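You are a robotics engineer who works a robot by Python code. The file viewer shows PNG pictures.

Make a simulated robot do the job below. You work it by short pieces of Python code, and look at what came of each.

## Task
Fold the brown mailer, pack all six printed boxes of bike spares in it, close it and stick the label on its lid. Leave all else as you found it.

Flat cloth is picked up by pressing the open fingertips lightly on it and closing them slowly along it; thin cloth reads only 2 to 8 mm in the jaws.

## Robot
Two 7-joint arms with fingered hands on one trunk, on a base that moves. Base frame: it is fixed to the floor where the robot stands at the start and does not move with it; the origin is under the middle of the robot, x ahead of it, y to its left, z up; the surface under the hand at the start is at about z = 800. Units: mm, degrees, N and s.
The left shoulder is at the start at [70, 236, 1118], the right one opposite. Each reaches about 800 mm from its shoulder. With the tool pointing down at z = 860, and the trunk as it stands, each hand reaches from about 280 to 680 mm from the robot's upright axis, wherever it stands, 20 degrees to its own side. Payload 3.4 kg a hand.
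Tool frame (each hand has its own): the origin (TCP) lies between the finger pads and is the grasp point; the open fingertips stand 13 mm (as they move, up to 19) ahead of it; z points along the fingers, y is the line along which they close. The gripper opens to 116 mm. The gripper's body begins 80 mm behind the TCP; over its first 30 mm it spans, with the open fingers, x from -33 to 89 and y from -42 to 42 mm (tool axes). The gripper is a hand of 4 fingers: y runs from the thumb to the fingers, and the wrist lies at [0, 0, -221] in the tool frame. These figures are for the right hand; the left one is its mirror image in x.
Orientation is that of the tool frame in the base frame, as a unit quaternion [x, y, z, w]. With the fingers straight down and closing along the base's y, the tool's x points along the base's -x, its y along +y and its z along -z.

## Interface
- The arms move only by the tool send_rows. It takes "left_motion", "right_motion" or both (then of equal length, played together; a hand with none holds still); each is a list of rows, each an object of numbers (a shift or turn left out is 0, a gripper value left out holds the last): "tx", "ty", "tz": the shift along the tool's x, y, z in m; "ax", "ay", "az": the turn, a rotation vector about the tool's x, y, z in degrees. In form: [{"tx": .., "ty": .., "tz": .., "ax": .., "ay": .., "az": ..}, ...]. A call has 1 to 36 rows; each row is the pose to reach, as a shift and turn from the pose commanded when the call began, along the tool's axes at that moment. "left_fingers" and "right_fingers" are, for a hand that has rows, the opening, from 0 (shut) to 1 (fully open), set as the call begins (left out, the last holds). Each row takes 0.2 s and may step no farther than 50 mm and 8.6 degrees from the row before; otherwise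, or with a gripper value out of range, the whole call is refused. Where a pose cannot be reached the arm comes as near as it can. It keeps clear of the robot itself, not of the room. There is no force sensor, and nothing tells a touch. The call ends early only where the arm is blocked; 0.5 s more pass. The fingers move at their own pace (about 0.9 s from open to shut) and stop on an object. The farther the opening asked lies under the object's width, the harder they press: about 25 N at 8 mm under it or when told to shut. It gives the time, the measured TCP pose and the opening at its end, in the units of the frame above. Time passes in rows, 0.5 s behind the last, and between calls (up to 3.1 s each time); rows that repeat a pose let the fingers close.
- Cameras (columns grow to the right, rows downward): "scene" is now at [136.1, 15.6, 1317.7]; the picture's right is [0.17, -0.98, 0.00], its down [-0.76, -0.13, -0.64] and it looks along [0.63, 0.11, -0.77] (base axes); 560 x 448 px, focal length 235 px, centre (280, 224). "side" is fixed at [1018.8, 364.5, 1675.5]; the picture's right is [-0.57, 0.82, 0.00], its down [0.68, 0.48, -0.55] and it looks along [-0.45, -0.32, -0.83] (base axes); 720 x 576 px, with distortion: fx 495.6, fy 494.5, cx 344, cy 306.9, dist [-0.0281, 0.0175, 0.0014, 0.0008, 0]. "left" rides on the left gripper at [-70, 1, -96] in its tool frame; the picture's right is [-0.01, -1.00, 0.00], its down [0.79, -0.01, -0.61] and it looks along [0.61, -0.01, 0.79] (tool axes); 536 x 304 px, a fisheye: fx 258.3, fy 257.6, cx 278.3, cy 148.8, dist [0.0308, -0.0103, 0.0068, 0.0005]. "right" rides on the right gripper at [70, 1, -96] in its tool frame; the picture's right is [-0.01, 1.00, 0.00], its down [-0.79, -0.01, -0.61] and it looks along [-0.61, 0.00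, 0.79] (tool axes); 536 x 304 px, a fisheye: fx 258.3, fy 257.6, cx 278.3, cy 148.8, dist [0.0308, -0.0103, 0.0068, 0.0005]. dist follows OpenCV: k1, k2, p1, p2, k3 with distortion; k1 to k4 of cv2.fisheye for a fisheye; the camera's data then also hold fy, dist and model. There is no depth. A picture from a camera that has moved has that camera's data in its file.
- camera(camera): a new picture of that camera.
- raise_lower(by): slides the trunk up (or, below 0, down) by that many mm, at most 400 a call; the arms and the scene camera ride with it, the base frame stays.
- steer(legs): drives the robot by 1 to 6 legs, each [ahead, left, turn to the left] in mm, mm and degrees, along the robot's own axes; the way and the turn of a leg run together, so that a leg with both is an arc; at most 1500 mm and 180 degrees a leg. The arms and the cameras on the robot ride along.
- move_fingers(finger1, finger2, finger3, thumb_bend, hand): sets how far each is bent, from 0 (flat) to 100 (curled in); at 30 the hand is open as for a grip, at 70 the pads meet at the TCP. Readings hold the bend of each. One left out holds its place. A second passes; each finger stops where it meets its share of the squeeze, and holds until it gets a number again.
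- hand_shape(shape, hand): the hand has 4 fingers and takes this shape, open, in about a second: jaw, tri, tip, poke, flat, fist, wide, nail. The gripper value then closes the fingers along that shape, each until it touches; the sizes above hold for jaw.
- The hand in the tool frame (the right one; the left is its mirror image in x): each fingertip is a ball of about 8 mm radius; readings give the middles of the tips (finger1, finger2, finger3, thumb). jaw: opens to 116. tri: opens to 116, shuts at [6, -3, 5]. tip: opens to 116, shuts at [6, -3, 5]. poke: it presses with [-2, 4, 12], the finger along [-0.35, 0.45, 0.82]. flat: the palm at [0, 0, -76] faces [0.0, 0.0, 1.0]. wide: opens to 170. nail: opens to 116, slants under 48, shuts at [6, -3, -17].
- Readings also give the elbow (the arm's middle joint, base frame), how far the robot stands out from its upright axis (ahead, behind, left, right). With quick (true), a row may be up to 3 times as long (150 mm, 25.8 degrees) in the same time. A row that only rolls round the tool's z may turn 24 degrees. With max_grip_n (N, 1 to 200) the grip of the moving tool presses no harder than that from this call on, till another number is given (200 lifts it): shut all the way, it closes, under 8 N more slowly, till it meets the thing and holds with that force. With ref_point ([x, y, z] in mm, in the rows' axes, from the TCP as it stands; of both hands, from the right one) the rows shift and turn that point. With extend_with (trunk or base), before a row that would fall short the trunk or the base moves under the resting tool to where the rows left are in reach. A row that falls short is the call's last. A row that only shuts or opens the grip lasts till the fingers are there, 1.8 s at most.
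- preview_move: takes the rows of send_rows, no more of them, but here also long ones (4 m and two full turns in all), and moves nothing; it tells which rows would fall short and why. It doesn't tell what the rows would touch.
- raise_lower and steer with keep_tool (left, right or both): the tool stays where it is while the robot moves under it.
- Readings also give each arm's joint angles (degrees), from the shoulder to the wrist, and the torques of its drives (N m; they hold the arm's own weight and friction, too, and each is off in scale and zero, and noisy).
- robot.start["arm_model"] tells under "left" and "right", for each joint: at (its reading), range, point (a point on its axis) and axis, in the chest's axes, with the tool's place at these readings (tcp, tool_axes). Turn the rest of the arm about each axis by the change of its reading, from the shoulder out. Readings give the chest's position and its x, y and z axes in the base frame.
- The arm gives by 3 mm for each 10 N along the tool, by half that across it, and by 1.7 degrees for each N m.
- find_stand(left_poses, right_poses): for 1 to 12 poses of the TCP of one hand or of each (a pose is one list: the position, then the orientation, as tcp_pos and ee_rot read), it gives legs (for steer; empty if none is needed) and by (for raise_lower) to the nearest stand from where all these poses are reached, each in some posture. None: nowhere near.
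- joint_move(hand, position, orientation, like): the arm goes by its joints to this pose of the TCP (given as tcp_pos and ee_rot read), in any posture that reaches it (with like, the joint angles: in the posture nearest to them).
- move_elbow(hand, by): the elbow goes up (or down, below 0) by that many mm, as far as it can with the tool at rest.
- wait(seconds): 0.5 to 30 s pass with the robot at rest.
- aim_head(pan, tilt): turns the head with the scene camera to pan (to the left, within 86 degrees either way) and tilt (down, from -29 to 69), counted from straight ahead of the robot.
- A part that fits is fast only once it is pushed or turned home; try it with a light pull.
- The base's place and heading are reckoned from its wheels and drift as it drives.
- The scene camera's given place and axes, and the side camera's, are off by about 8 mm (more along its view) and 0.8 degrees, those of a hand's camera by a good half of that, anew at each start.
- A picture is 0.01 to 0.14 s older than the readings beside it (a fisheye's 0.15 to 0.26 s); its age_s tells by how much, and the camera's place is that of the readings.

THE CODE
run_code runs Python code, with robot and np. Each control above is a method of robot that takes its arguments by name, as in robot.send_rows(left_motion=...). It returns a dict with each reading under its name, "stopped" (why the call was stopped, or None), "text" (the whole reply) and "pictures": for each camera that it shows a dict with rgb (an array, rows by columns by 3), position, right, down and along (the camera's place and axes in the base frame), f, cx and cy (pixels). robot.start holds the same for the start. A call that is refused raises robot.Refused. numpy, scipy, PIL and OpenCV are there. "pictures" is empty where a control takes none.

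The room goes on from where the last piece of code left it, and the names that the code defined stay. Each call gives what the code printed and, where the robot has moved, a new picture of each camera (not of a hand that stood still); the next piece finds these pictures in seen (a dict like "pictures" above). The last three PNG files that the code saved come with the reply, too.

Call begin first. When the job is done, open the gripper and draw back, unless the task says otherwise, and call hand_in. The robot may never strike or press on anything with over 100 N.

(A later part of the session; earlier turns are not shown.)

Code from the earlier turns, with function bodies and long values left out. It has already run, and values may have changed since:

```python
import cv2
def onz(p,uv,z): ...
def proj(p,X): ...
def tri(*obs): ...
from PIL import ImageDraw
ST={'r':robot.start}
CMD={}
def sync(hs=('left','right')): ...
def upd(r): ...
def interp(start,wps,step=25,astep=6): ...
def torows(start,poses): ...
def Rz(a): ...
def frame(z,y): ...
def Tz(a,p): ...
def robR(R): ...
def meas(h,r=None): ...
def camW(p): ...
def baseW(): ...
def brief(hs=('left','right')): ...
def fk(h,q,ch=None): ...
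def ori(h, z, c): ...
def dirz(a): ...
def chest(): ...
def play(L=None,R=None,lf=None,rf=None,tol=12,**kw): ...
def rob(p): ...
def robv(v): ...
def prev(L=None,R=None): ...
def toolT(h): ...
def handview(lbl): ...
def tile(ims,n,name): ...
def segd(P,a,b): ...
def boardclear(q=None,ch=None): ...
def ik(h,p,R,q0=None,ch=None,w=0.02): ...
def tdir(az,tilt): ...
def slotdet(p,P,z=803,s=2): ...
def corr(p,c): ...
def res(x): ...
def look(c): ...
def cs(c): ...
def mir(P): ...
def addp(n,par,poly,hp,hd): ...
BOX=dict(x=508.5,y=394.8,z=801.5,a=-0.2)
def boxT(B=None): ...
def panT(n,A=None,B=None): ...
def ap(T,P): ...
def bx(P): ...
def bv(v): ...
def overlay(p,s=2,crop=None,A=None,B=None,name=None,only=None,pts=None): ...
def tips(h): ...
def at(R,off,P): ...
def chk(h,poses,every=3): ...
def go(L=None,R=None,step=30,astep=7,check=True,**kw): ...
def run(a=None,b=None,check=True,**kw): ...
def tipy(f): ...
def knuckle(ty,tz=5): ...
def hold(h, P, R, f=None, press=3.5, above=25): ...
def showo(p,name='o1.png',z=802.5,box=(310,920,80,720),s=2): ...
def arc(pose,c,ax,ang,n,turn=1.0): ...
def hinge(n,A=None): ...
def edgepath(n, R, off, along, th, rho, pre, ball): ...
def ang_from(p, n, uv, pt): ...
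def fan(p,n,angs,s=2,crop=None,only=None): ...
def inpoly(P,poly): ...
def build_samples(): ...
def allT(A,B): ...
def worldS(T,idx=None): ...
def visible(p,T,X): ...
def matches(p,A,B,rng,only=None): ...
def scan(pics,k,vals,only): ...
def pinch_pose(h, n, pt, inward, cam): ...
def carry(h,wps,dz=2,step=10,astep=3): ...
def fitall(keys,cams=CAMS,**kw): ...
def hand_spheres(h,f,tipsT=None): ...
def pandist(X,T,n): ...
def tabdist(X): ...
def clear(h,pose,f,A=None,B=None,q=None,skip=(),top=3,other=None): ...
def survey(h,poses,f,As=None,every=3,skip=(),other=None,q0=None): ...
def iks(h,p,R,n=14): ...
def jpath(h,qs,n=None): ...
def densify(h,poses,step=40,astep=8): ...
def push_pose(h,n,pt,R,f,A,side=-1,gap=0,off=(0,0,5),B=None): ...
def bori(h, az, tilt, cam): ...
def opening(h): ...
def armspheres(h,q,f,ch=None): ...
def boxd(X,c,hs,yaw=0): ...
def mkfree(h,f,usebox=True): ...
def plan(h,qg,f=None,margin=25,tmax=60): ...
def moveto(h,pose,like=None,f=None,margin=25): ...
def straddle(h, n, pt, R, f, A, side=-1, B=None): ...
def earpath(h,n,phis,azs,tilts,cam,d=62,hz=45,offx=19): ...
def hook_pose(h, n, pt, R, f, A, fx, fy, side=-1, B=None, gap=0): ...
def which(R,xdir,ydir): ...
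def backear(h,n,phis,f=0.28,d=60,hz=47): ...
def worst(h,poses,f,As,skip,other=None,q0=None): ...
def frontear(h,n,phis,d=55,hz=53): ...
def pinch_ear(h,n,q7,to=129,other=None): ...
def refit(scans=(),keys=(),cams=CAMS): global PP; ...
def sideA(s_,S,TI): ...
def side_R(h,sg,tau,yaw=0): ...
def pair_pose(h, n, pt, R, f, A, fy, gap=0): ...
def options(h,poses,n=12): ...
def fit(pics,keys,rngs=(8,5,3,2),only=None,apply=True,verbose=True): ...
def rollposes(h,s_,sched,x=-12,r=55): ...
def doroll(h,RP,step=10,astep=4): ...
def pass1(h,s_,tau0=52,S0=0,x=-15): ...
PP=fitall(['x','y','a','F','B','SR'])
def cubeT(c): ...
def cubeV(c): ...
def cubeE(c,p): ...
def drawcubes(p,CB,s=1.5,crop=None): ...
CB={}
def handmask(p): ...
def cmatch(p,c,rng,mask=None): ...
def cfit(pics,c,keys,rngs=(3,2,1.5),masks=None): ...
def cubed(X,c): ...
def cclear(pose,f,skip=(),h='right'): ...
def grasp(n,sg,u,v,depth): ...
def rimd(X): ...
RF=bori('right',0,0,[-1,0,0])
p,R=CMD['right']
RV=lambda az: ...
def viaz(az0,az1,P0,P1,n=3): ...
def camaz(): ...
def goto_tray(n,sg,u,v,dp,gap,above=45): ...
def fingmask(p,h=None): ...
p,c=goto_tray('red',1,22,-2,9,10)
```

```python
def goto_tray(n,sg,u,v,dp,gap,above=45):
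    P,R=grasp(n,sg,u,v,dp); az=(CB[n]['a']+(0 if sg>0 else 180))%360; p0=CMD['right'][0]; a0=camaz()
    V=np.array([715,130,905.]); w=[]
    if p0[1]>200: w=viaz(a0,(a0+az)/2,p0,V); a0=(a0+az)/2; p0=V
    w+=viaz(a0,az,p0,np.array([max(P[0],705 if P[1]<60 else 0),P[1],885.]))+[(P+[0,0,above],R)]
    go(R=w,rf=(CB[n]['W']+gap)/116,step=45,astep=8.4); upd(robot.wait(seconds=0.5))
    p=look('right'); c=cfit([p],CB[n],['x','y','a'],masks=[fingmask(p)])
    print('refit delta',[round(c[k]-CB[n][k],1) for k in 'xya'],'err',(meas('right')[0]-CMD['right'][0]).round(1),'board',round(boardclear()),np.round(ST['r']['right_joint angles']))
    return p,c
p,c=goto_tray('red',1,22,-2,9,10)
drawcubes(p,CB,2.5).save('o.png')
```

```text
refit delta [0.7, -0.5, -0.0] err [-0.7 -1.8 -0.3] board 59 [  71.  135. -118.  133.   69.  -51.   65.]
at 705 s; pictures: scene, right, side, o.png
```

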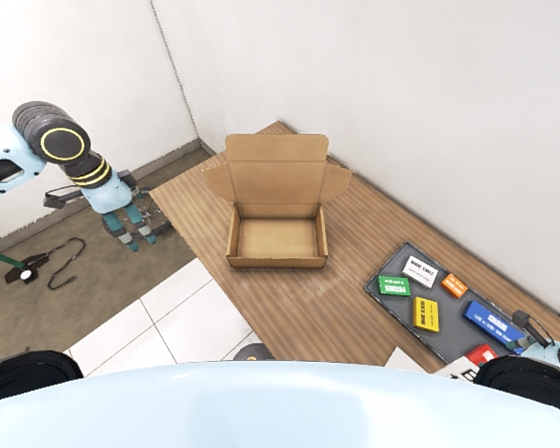

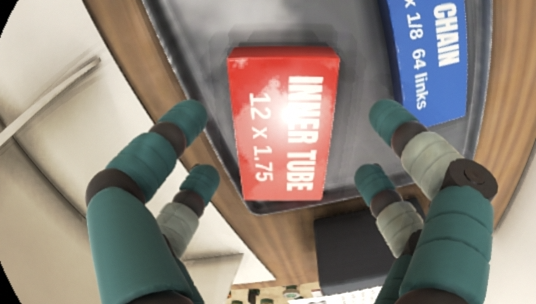

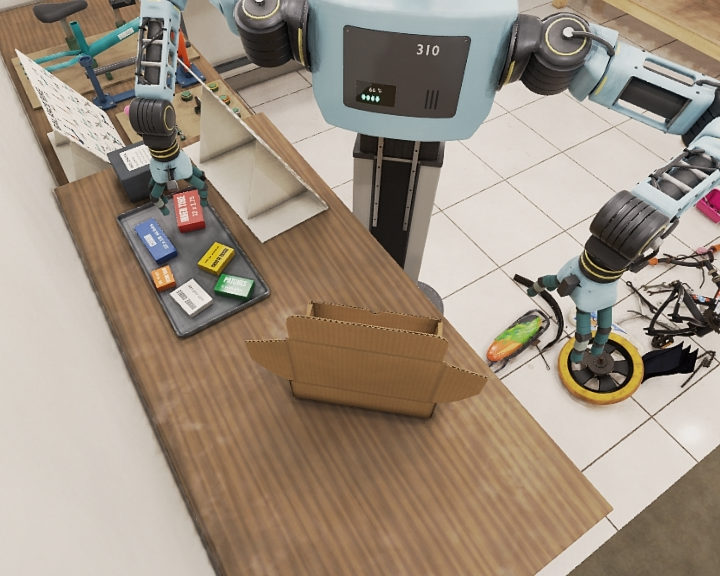

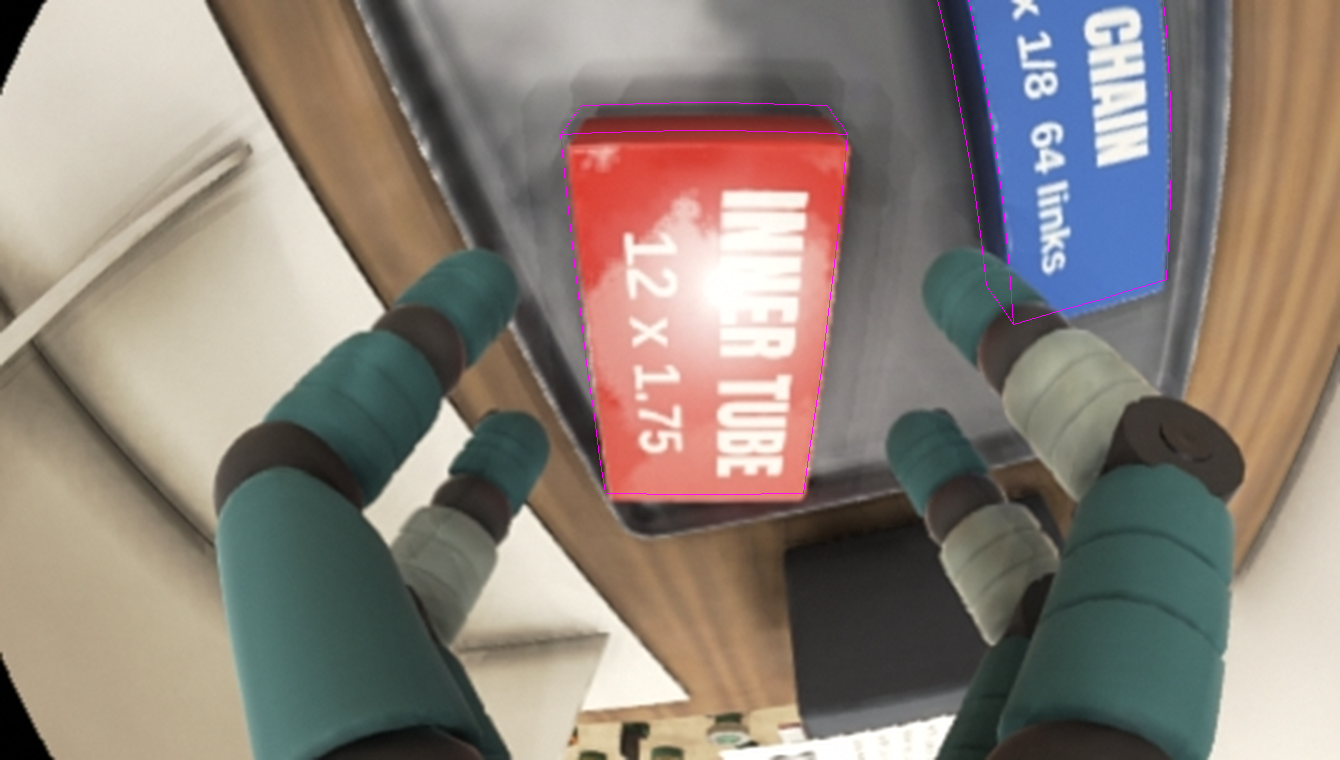

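```python
HELD={}
def pick(n,sg,u,v,dp,grip=15,lift=45):
    P,R=grasp(n,sg,u,v,dp); e=meas('right')[0]-CMD['right'][0]; e[2]=0
    go(R=[(P-e+[0,0,15],R)],step=20); go(R=[(P-e,R)],step=8)
    a=look('right'); print('down err',(meas('right')[0]-P).round(1),'board',round(boardclear()))
    play(R=[CMD['right']]*3,rf=0.0,max_grip_n=grip); b=look('right')
    Pm,Rm=meas('right'); print('opening',round(opening('right')*116,1),'tips tool',Rm.inv().apply(tips('right')-Pm).round(1).tolist())
    c=CB[n]; HELD.update(n=n,u=u,dz=Pm[2]-c['z0'],sg=sg)
    p,R=CMD['right']; go(R=[(p+[0,0,10],R)],step=5); go(R=[(p+[0,0,lift],R)],step=20); upd(robot.wait(seconds=.5))
    print('opening after lift',round(opening('right')*116,1))
    tile([overlay(x,1.5,only=[]) for x in (a,b,look('right'))],2,'o.png')
pick('red',1,22,-2,9)
```

```text
down err [-0.2  0.2  0.3] board 43
opening 53.3 tips tool [[18.7, 35.1, 5.7], [-19.1, 35.2, 5.1], [-19.1, -34.9, 5.0], [18.3, -34.2, 3.9]]
opening after lift 53.3
at 711 s; pictures: scene, right, side, o.png
```

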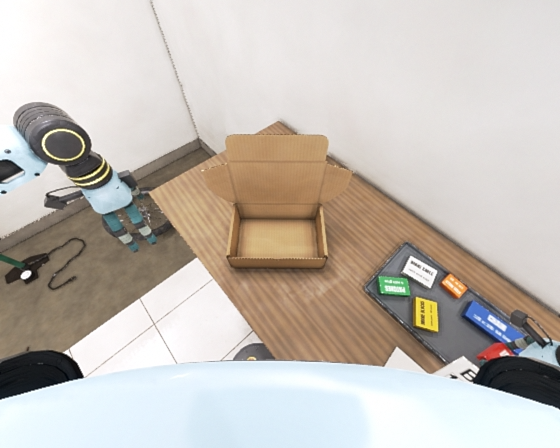

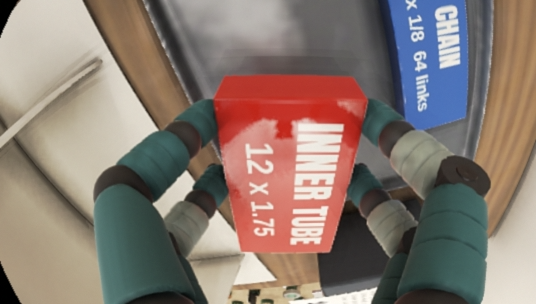

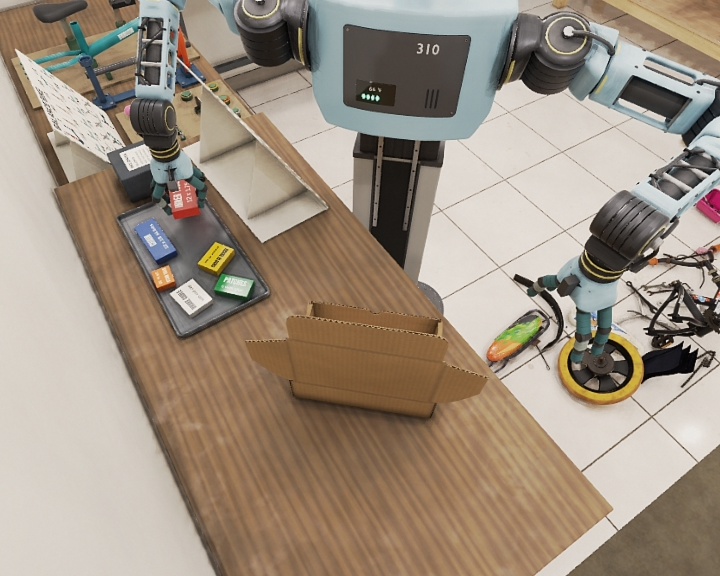

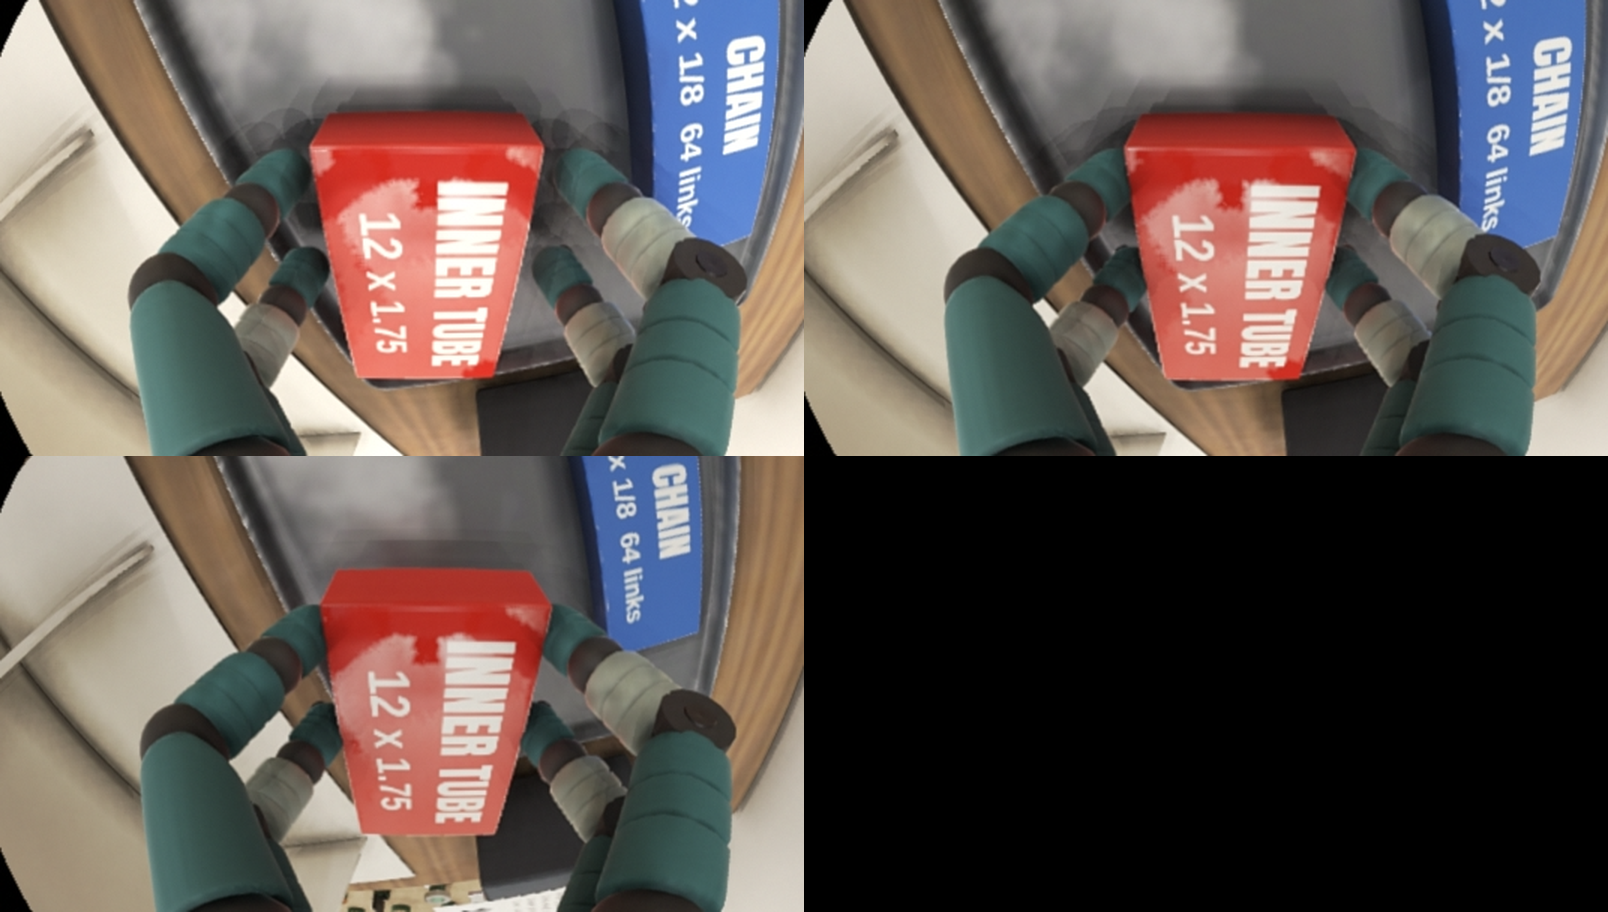

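```python
p=look('right'); Pm,Rm=meas('right'); c=dict(CB['red']); az=camaz()
cc=Pm-dirz(az)*22; c.update(x=cc[0],y=cc[1],a=az,z0=Pm[2]-HELD['dz'])
I=drawcubes(p,{'r':c},2.5); d=ImageDraw.Draw(I)
for t in tips('right'):
    u=(proj(p,t)[0]+.5)*2.5; r_=258*8/np.linalg.norm(t-p['position'])*2.5; d.ellipse([u[0]-r_,u[1]-r_,u[0]+r_,u[1]+r_],outline=(255,255,0))
I.save('o.png')
s=look('side'); tile([drawcubes(s,{'r':c},8,(150,165,225,235)),drawcubes(look('scene'),{'r':c},8,(460,315,535,385))],2,'t.png')
```

```text
at 711 s; pictures: o.png, t.png
```

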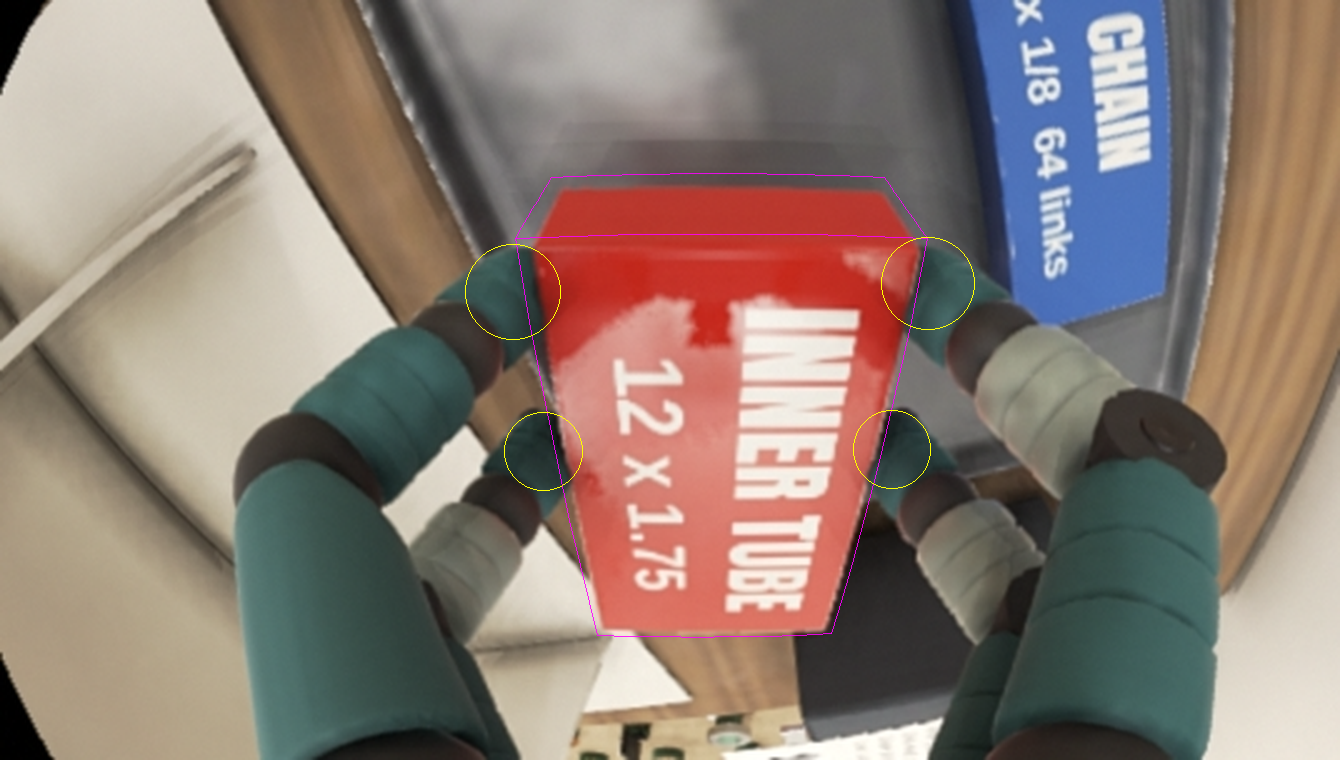

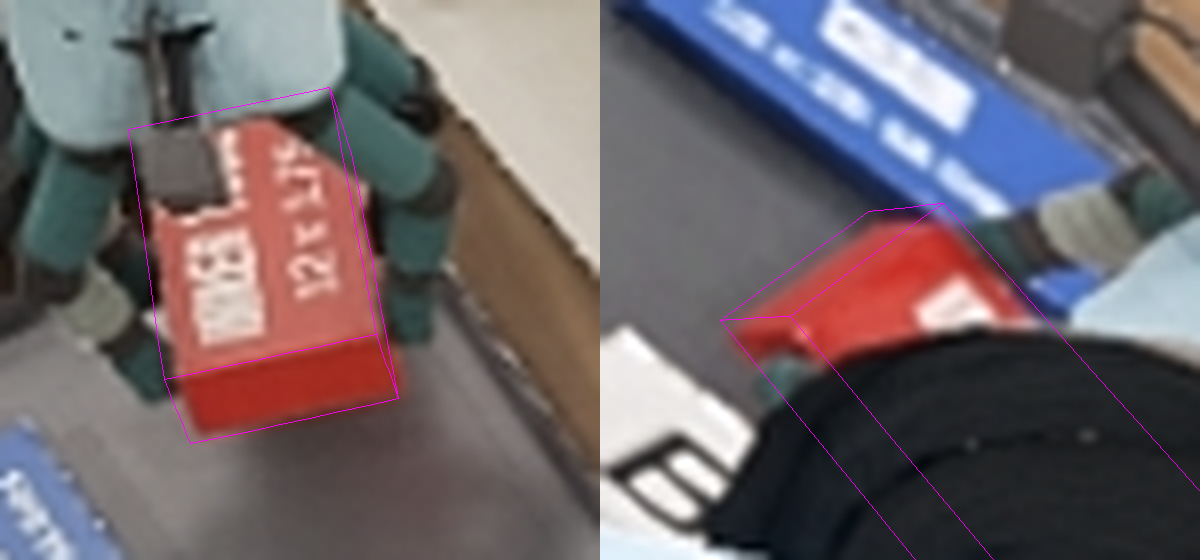

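```python
def to_mailer(lx,ly,zfloor,R=None):
    u=HELD['u']; az1=(BOX['a']+180)%360; p0=CMD['right'][0]; a0=camaz(); R=R or RV(az1)
    V=np.array([715,120,925.]); M=bx([-45,-225,135]); zt=bx([0,0,zfloor])[2]+HELD['dz']
    w=[]
    if p0[1]<60: w=[(np.array([max(p0[0],705),p0[1],885.]),RV(a0))]; p0=w[0][0]; w+=viaz(a0,(a0+az1)/2,p0,V); a0=(a0+az1)/2; p0=V
    else: w=[(np.array([p0[0],p0[1],905.]),RV(a0))]; p0=w[0][0]
    w+=viaz(a0,az1,p0,M)
    P=bx([lx-u,ly,0]); P[2]=zt
    w+=[(bx([lx-u-10,ly,135]),R),(np.array([P[0],P[1],max(zt+25,915)]),R)]
    print('clear at place',clear('right',(P,R),opening('right')+.09,q=ik('right',P,R,[85,20,-94,94,85,-84,-18])[0]))
    go(R=w,step=35,astep=7); upd(robot.wait(seconds=.5))
    HELD.update(P=P,R=R,lx=lx,ly=ly,zf=zfloor); print('opening',round(opening('right')*116,1),'err',(meas('right')[0]-CMD['right'][0]).round(1))
def place(extra=11,press=0.7):
    P,R=HELD['P'],HELD['R']; e=meas('right')[0]-CMD['right'][0]; e[2]=0
    go(R=[(P-e+[0,0,10],R)],step=18); go(R=[(P-e-[0,0,press],R)],step=4)
    print('down err',(meas('right')[0]-P).round(1)); a=look('right')
    f=opening('right')+extra/116; play(R=[CMD['right']]*3,rf=f); b=look('right')
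    p,R=CMD['right']; go(R=[(np.array([p[0],p[1],935.]),R)],step=20); upd(robot.wait(seconds=.5))
    n=HELD['n']; cc=bx([HELD['lx'],HELD['ly'],HELD['zf']]); CB[n].update(x=cc[0],y=cc[1],z0=cc[2],a=BOX['a'])
    tile([overlay(a,1.5,only=[]),overlay(b,1.5,only=[]),drawcubes(look('right'),{n:CB[n]},1.5),drawcubes(look('scene'),{n:CB[n]},5,(200,185,360,276))],2,'o.png')
to_mailer(3,48,1.5)
overlay(look('right'),2,name='o.png')
```

```text
clear at place [(8, 'IL', 'dist'), (9, 'base', 'tip'), (11, 'eFL', 'dist')]
opening 53.3 err [-1.4  0.5  0.3]
at 719 s; pictures: scene, right, side, o.png
```

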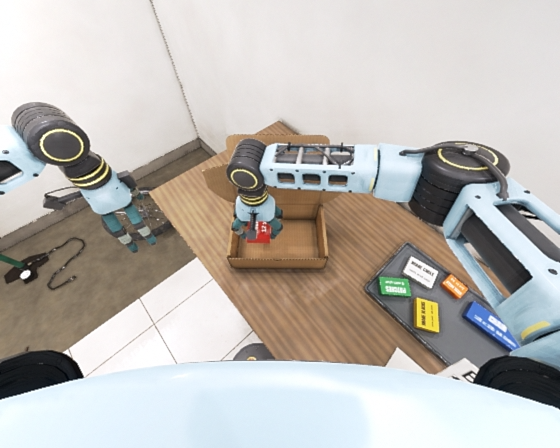

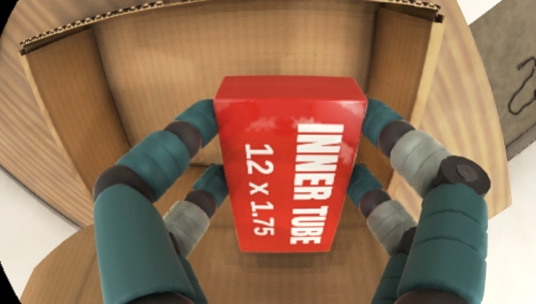

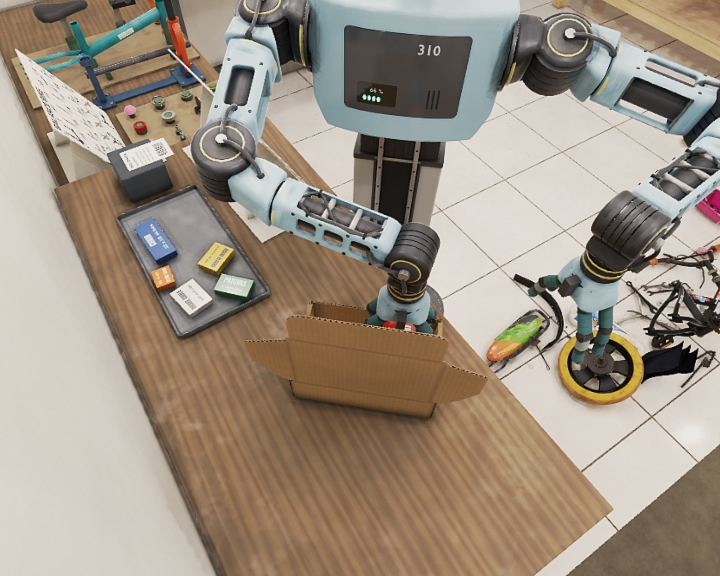

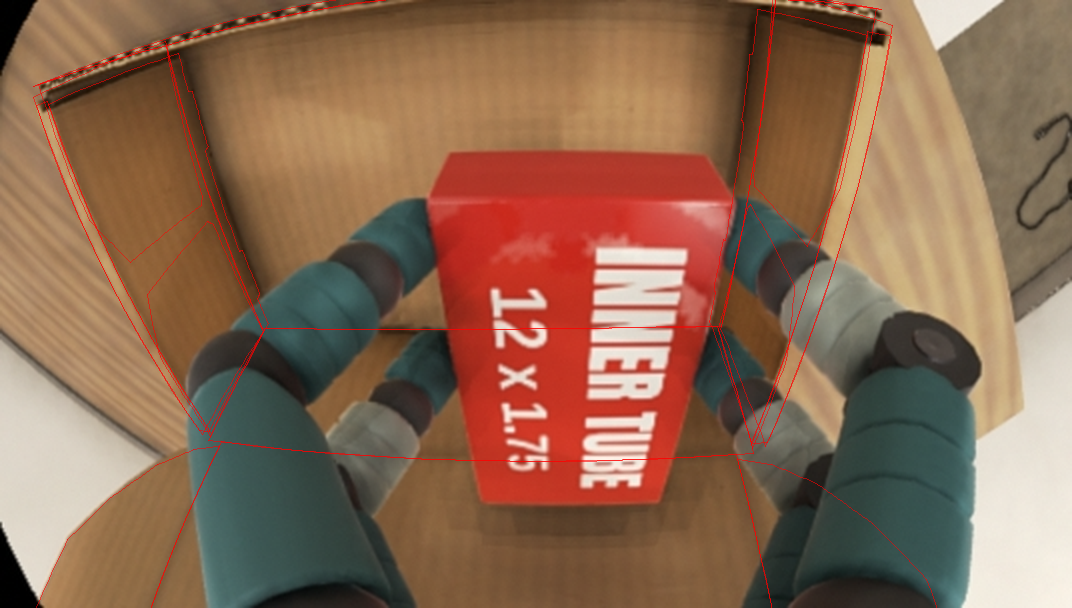

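```python
place(); brief(('right',))
```

```text
down err [ 1.  -0.7  0.9]
r p [461.1 420.2 935.4] err [-0.3 -0.7  0.4] rerr 0.0 open 63.5 q [ 79.   6. -94.  85.  79. -84. -11.] elb [ 631.  165. 1195.]
t 725.2 base [229.5  61.4  50.2] chestz 1249.4
at 725 s; pictures: scene, right, side, o.png
```

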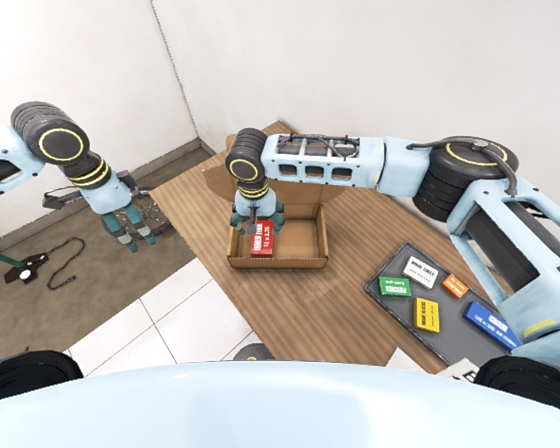

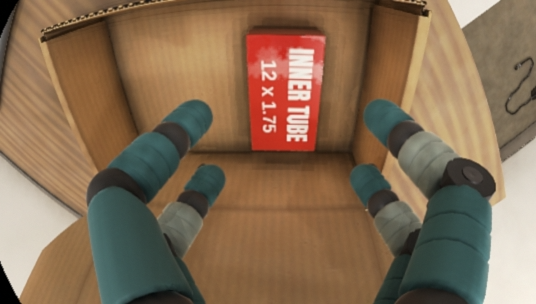

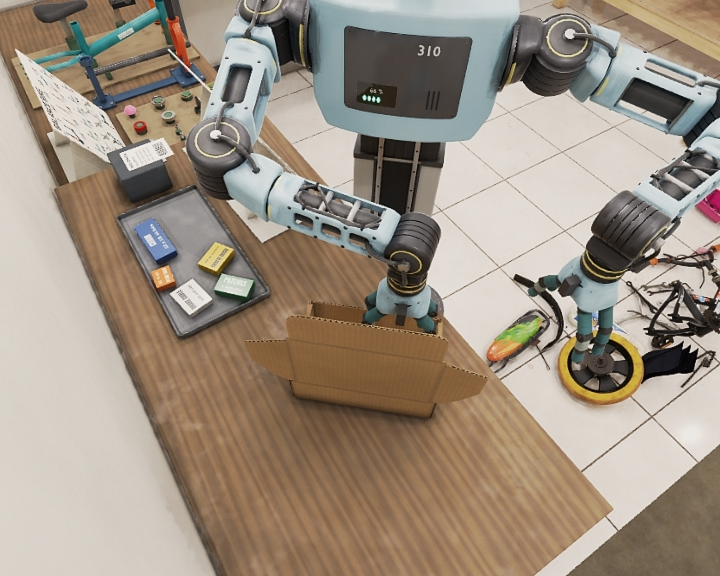

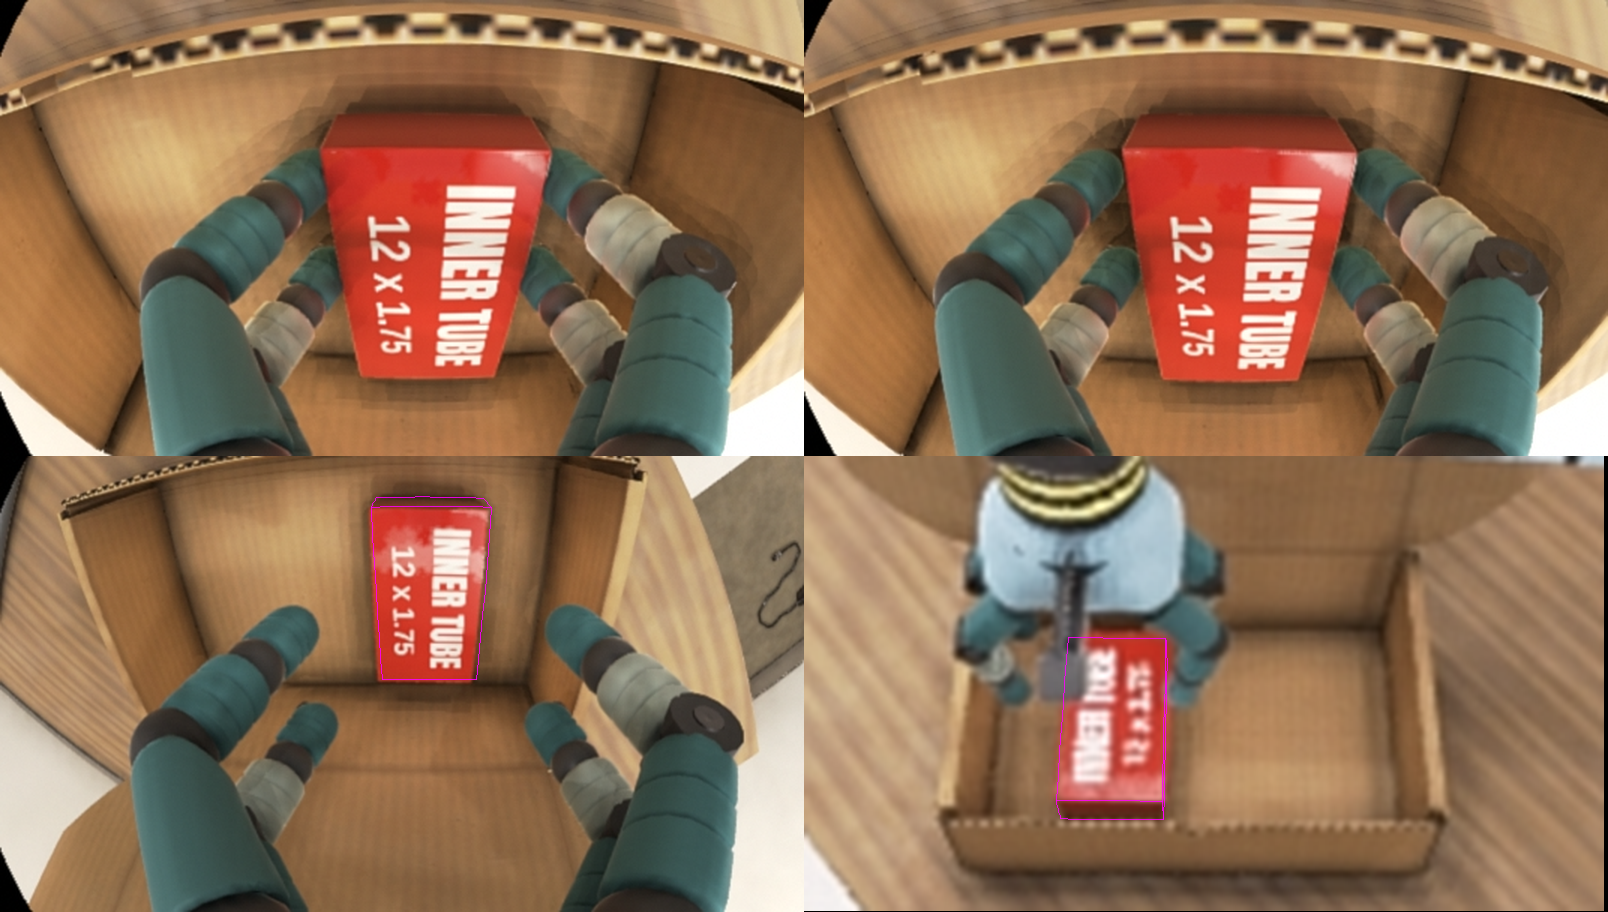

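```python
def leave(): go(R=[(bx([-45,-200,135]),CMD['right'][1])],step=45)
leave()
g=grasp('blue',1,14,2.5,7.5); print(cclear(g,(49+9)/116))
p,c=goto_tray('blue',1,14,2.5,7.5,9,above=35)
drawcubes(p,{'b':CB['blue']},2.5).save('o.png')
```

```text
[('rim', 1.1), ('blue', 2.0), ('orange', 40.8)]
refit delta [1.3, 0.9, 0.1] err [-1.4 -3.1  1.2] board 114 [  69.  115. -109.  117.   80.  -52.   47.]
at 733 s; pictures: scene, right, side, o.png
```

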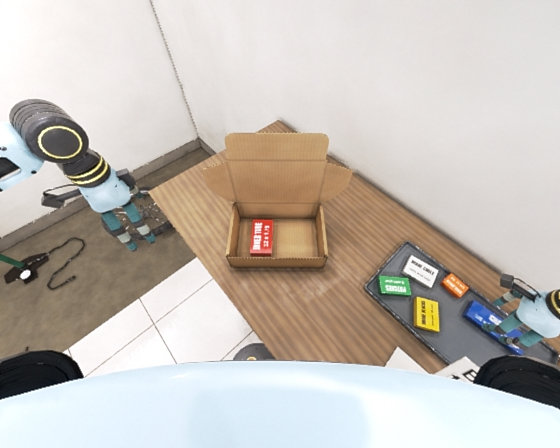

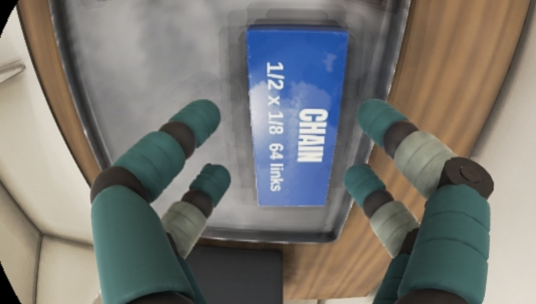

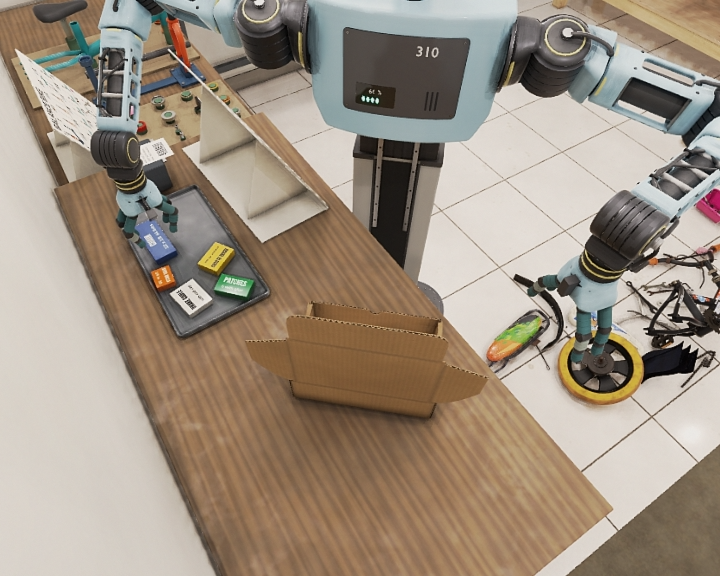

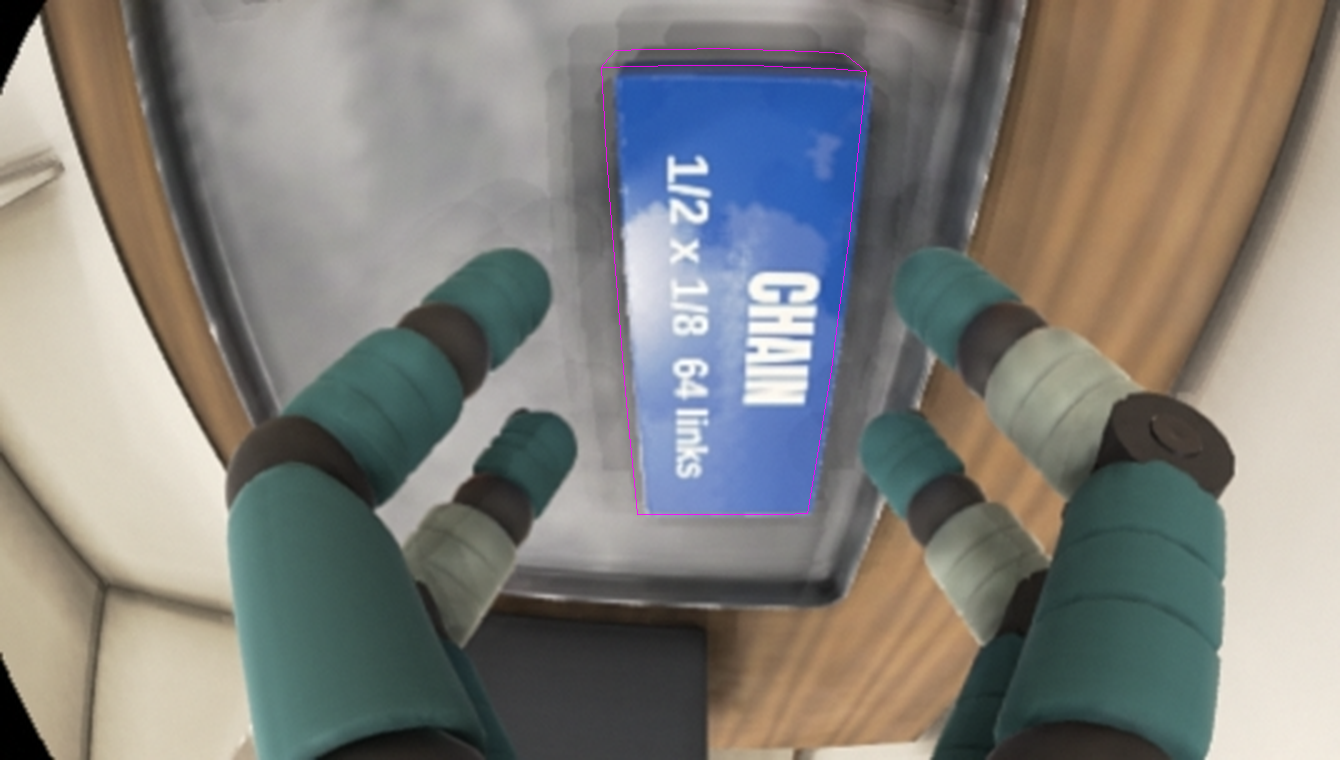

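```python
pick('blue',1,14,1.8,8.5)
```

```text
down err [ 0.4  2.1 -0.1] board 111
opening 44.5 tips tool [[19.2, 31.1, 4.6], [-18.6, 31.9, 4.7], [-19.3, -29.0, 4.4], [18.0, -28.3, 3.6]]
opening after lift 44.5
at 738 s; pictures: scene, right, side, o.png
```

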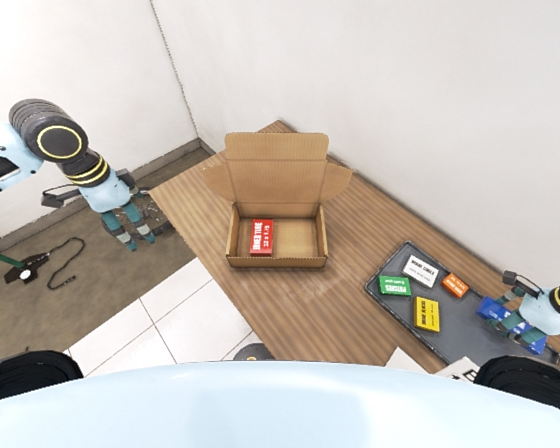

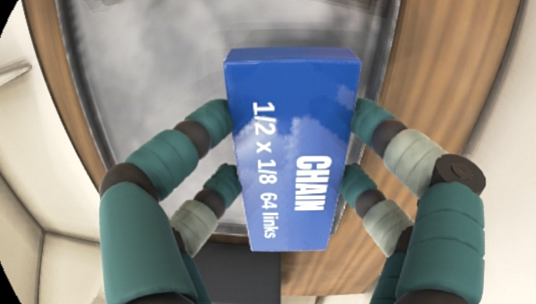

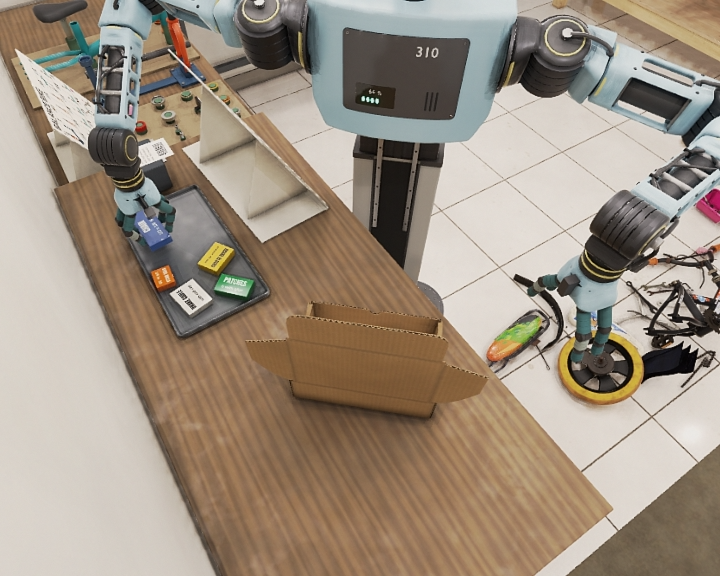

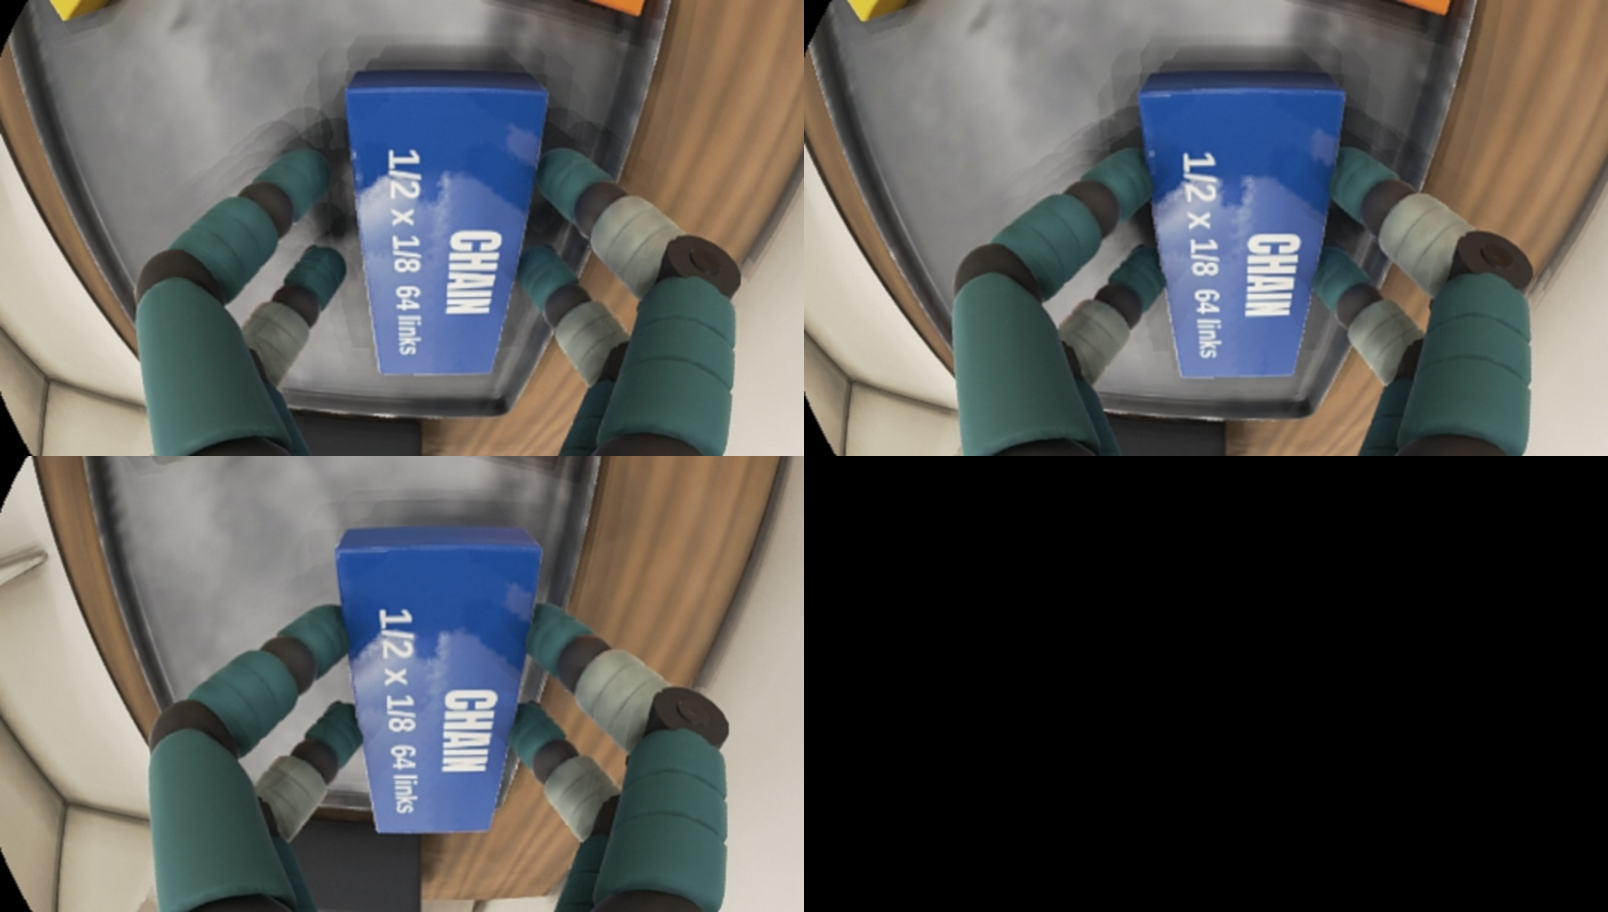

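```python
to_mailer(5,-46,1.5)
print(cclear((HELD['P'],HELD['R']),0.48,skip=('blue',)))
assert opening('right')*116>42
place(); brief(('right',))
```

```text
clear at place [(5, 'base', 'tip'), (8, 'table', 'tip'), (10, 'IR', 'dist')]
opening 44.3 err [-1.1 -1.3 -1. ]
[('red', 12.5), ('rim', 165.2), ('green', 185.9)]
down err [ 0.   0.1 -0.8]
r p [539.5 367.4 934.2] err [-0.4 -3.  -0.8] rerr 0.2 open 54.5 q [ 78.  24. -91.  98.  78. -85. -16.] elb [ 686.  102. 1186.]
t 752.8 base [229.5  61.4  50.2] chestz 1243.2
at 753 s; pictures: scene, right, side, o.png
```

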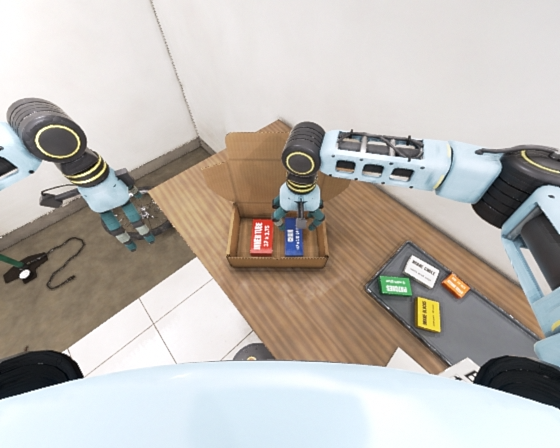

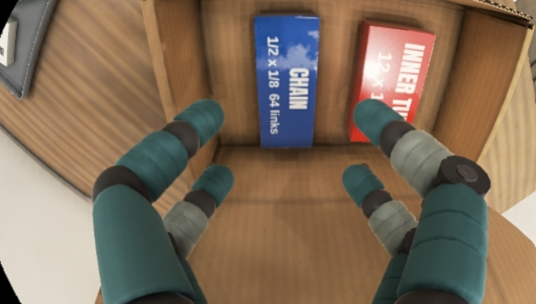

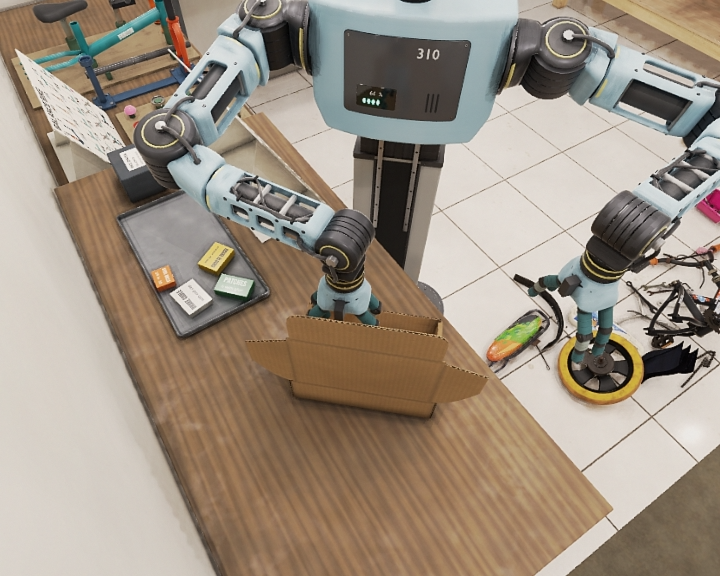

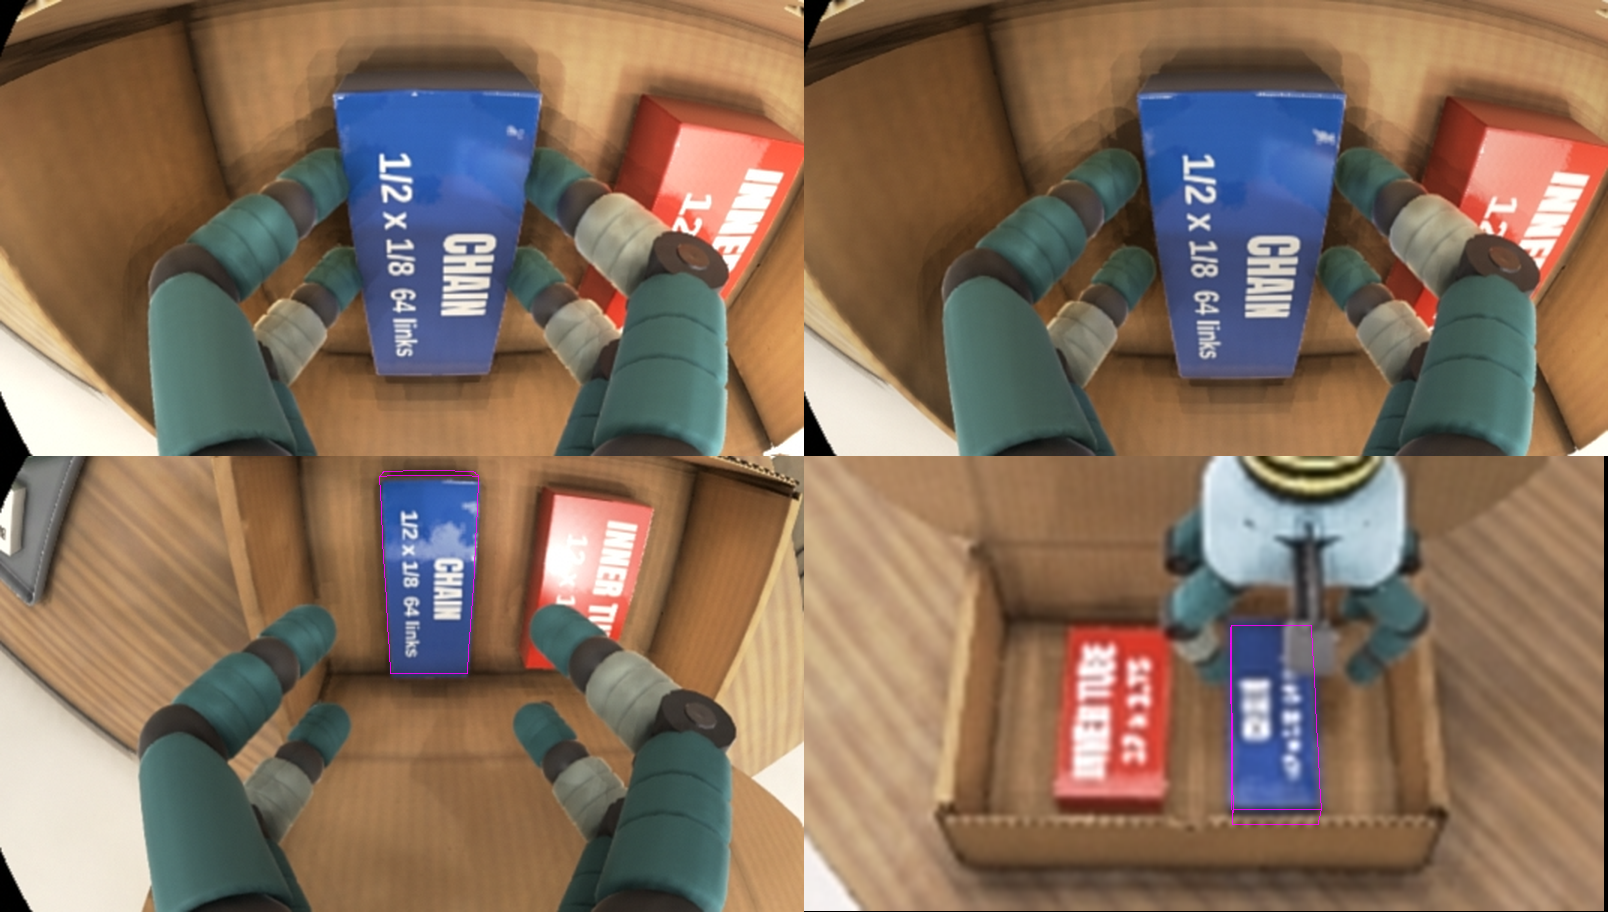

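```python
leave()
g=grasp('green',1,2,-1,10); print(cclear(g,(44+10)/116))
p,c=goto_tray('green',1,2,-1,10,10,above=35)
drawcubes(p,{'b':CB['green']},2.5).save('t.png')
assert np.hypot(c['x']-CB['green']['x'],c['y']-CB['green']['y'])<3
pick('green',1,2,-1,10,grip=12)
```

```text
[('rim', -1.7), ('green', 4.1), ('white', 6.0)]
refit delta [0.3, -0.3, 0.0] err [-0.8 -2.5  0.9] board 93 [ 59.  82. -94. 130.  62. -66.  58.]
down err [-0.8  1.2  1. ] board 92
opening 40.5 tips tool [[19.2, 28.0, 5.1], [-18.6, 27.7, 5.6], [-18.8, -27.1, 4.2], [17.8, -27.6, 3.4]]
opening after lift 40.5
at 764 s; pictures: scene, right, side, t.png, o.png
```

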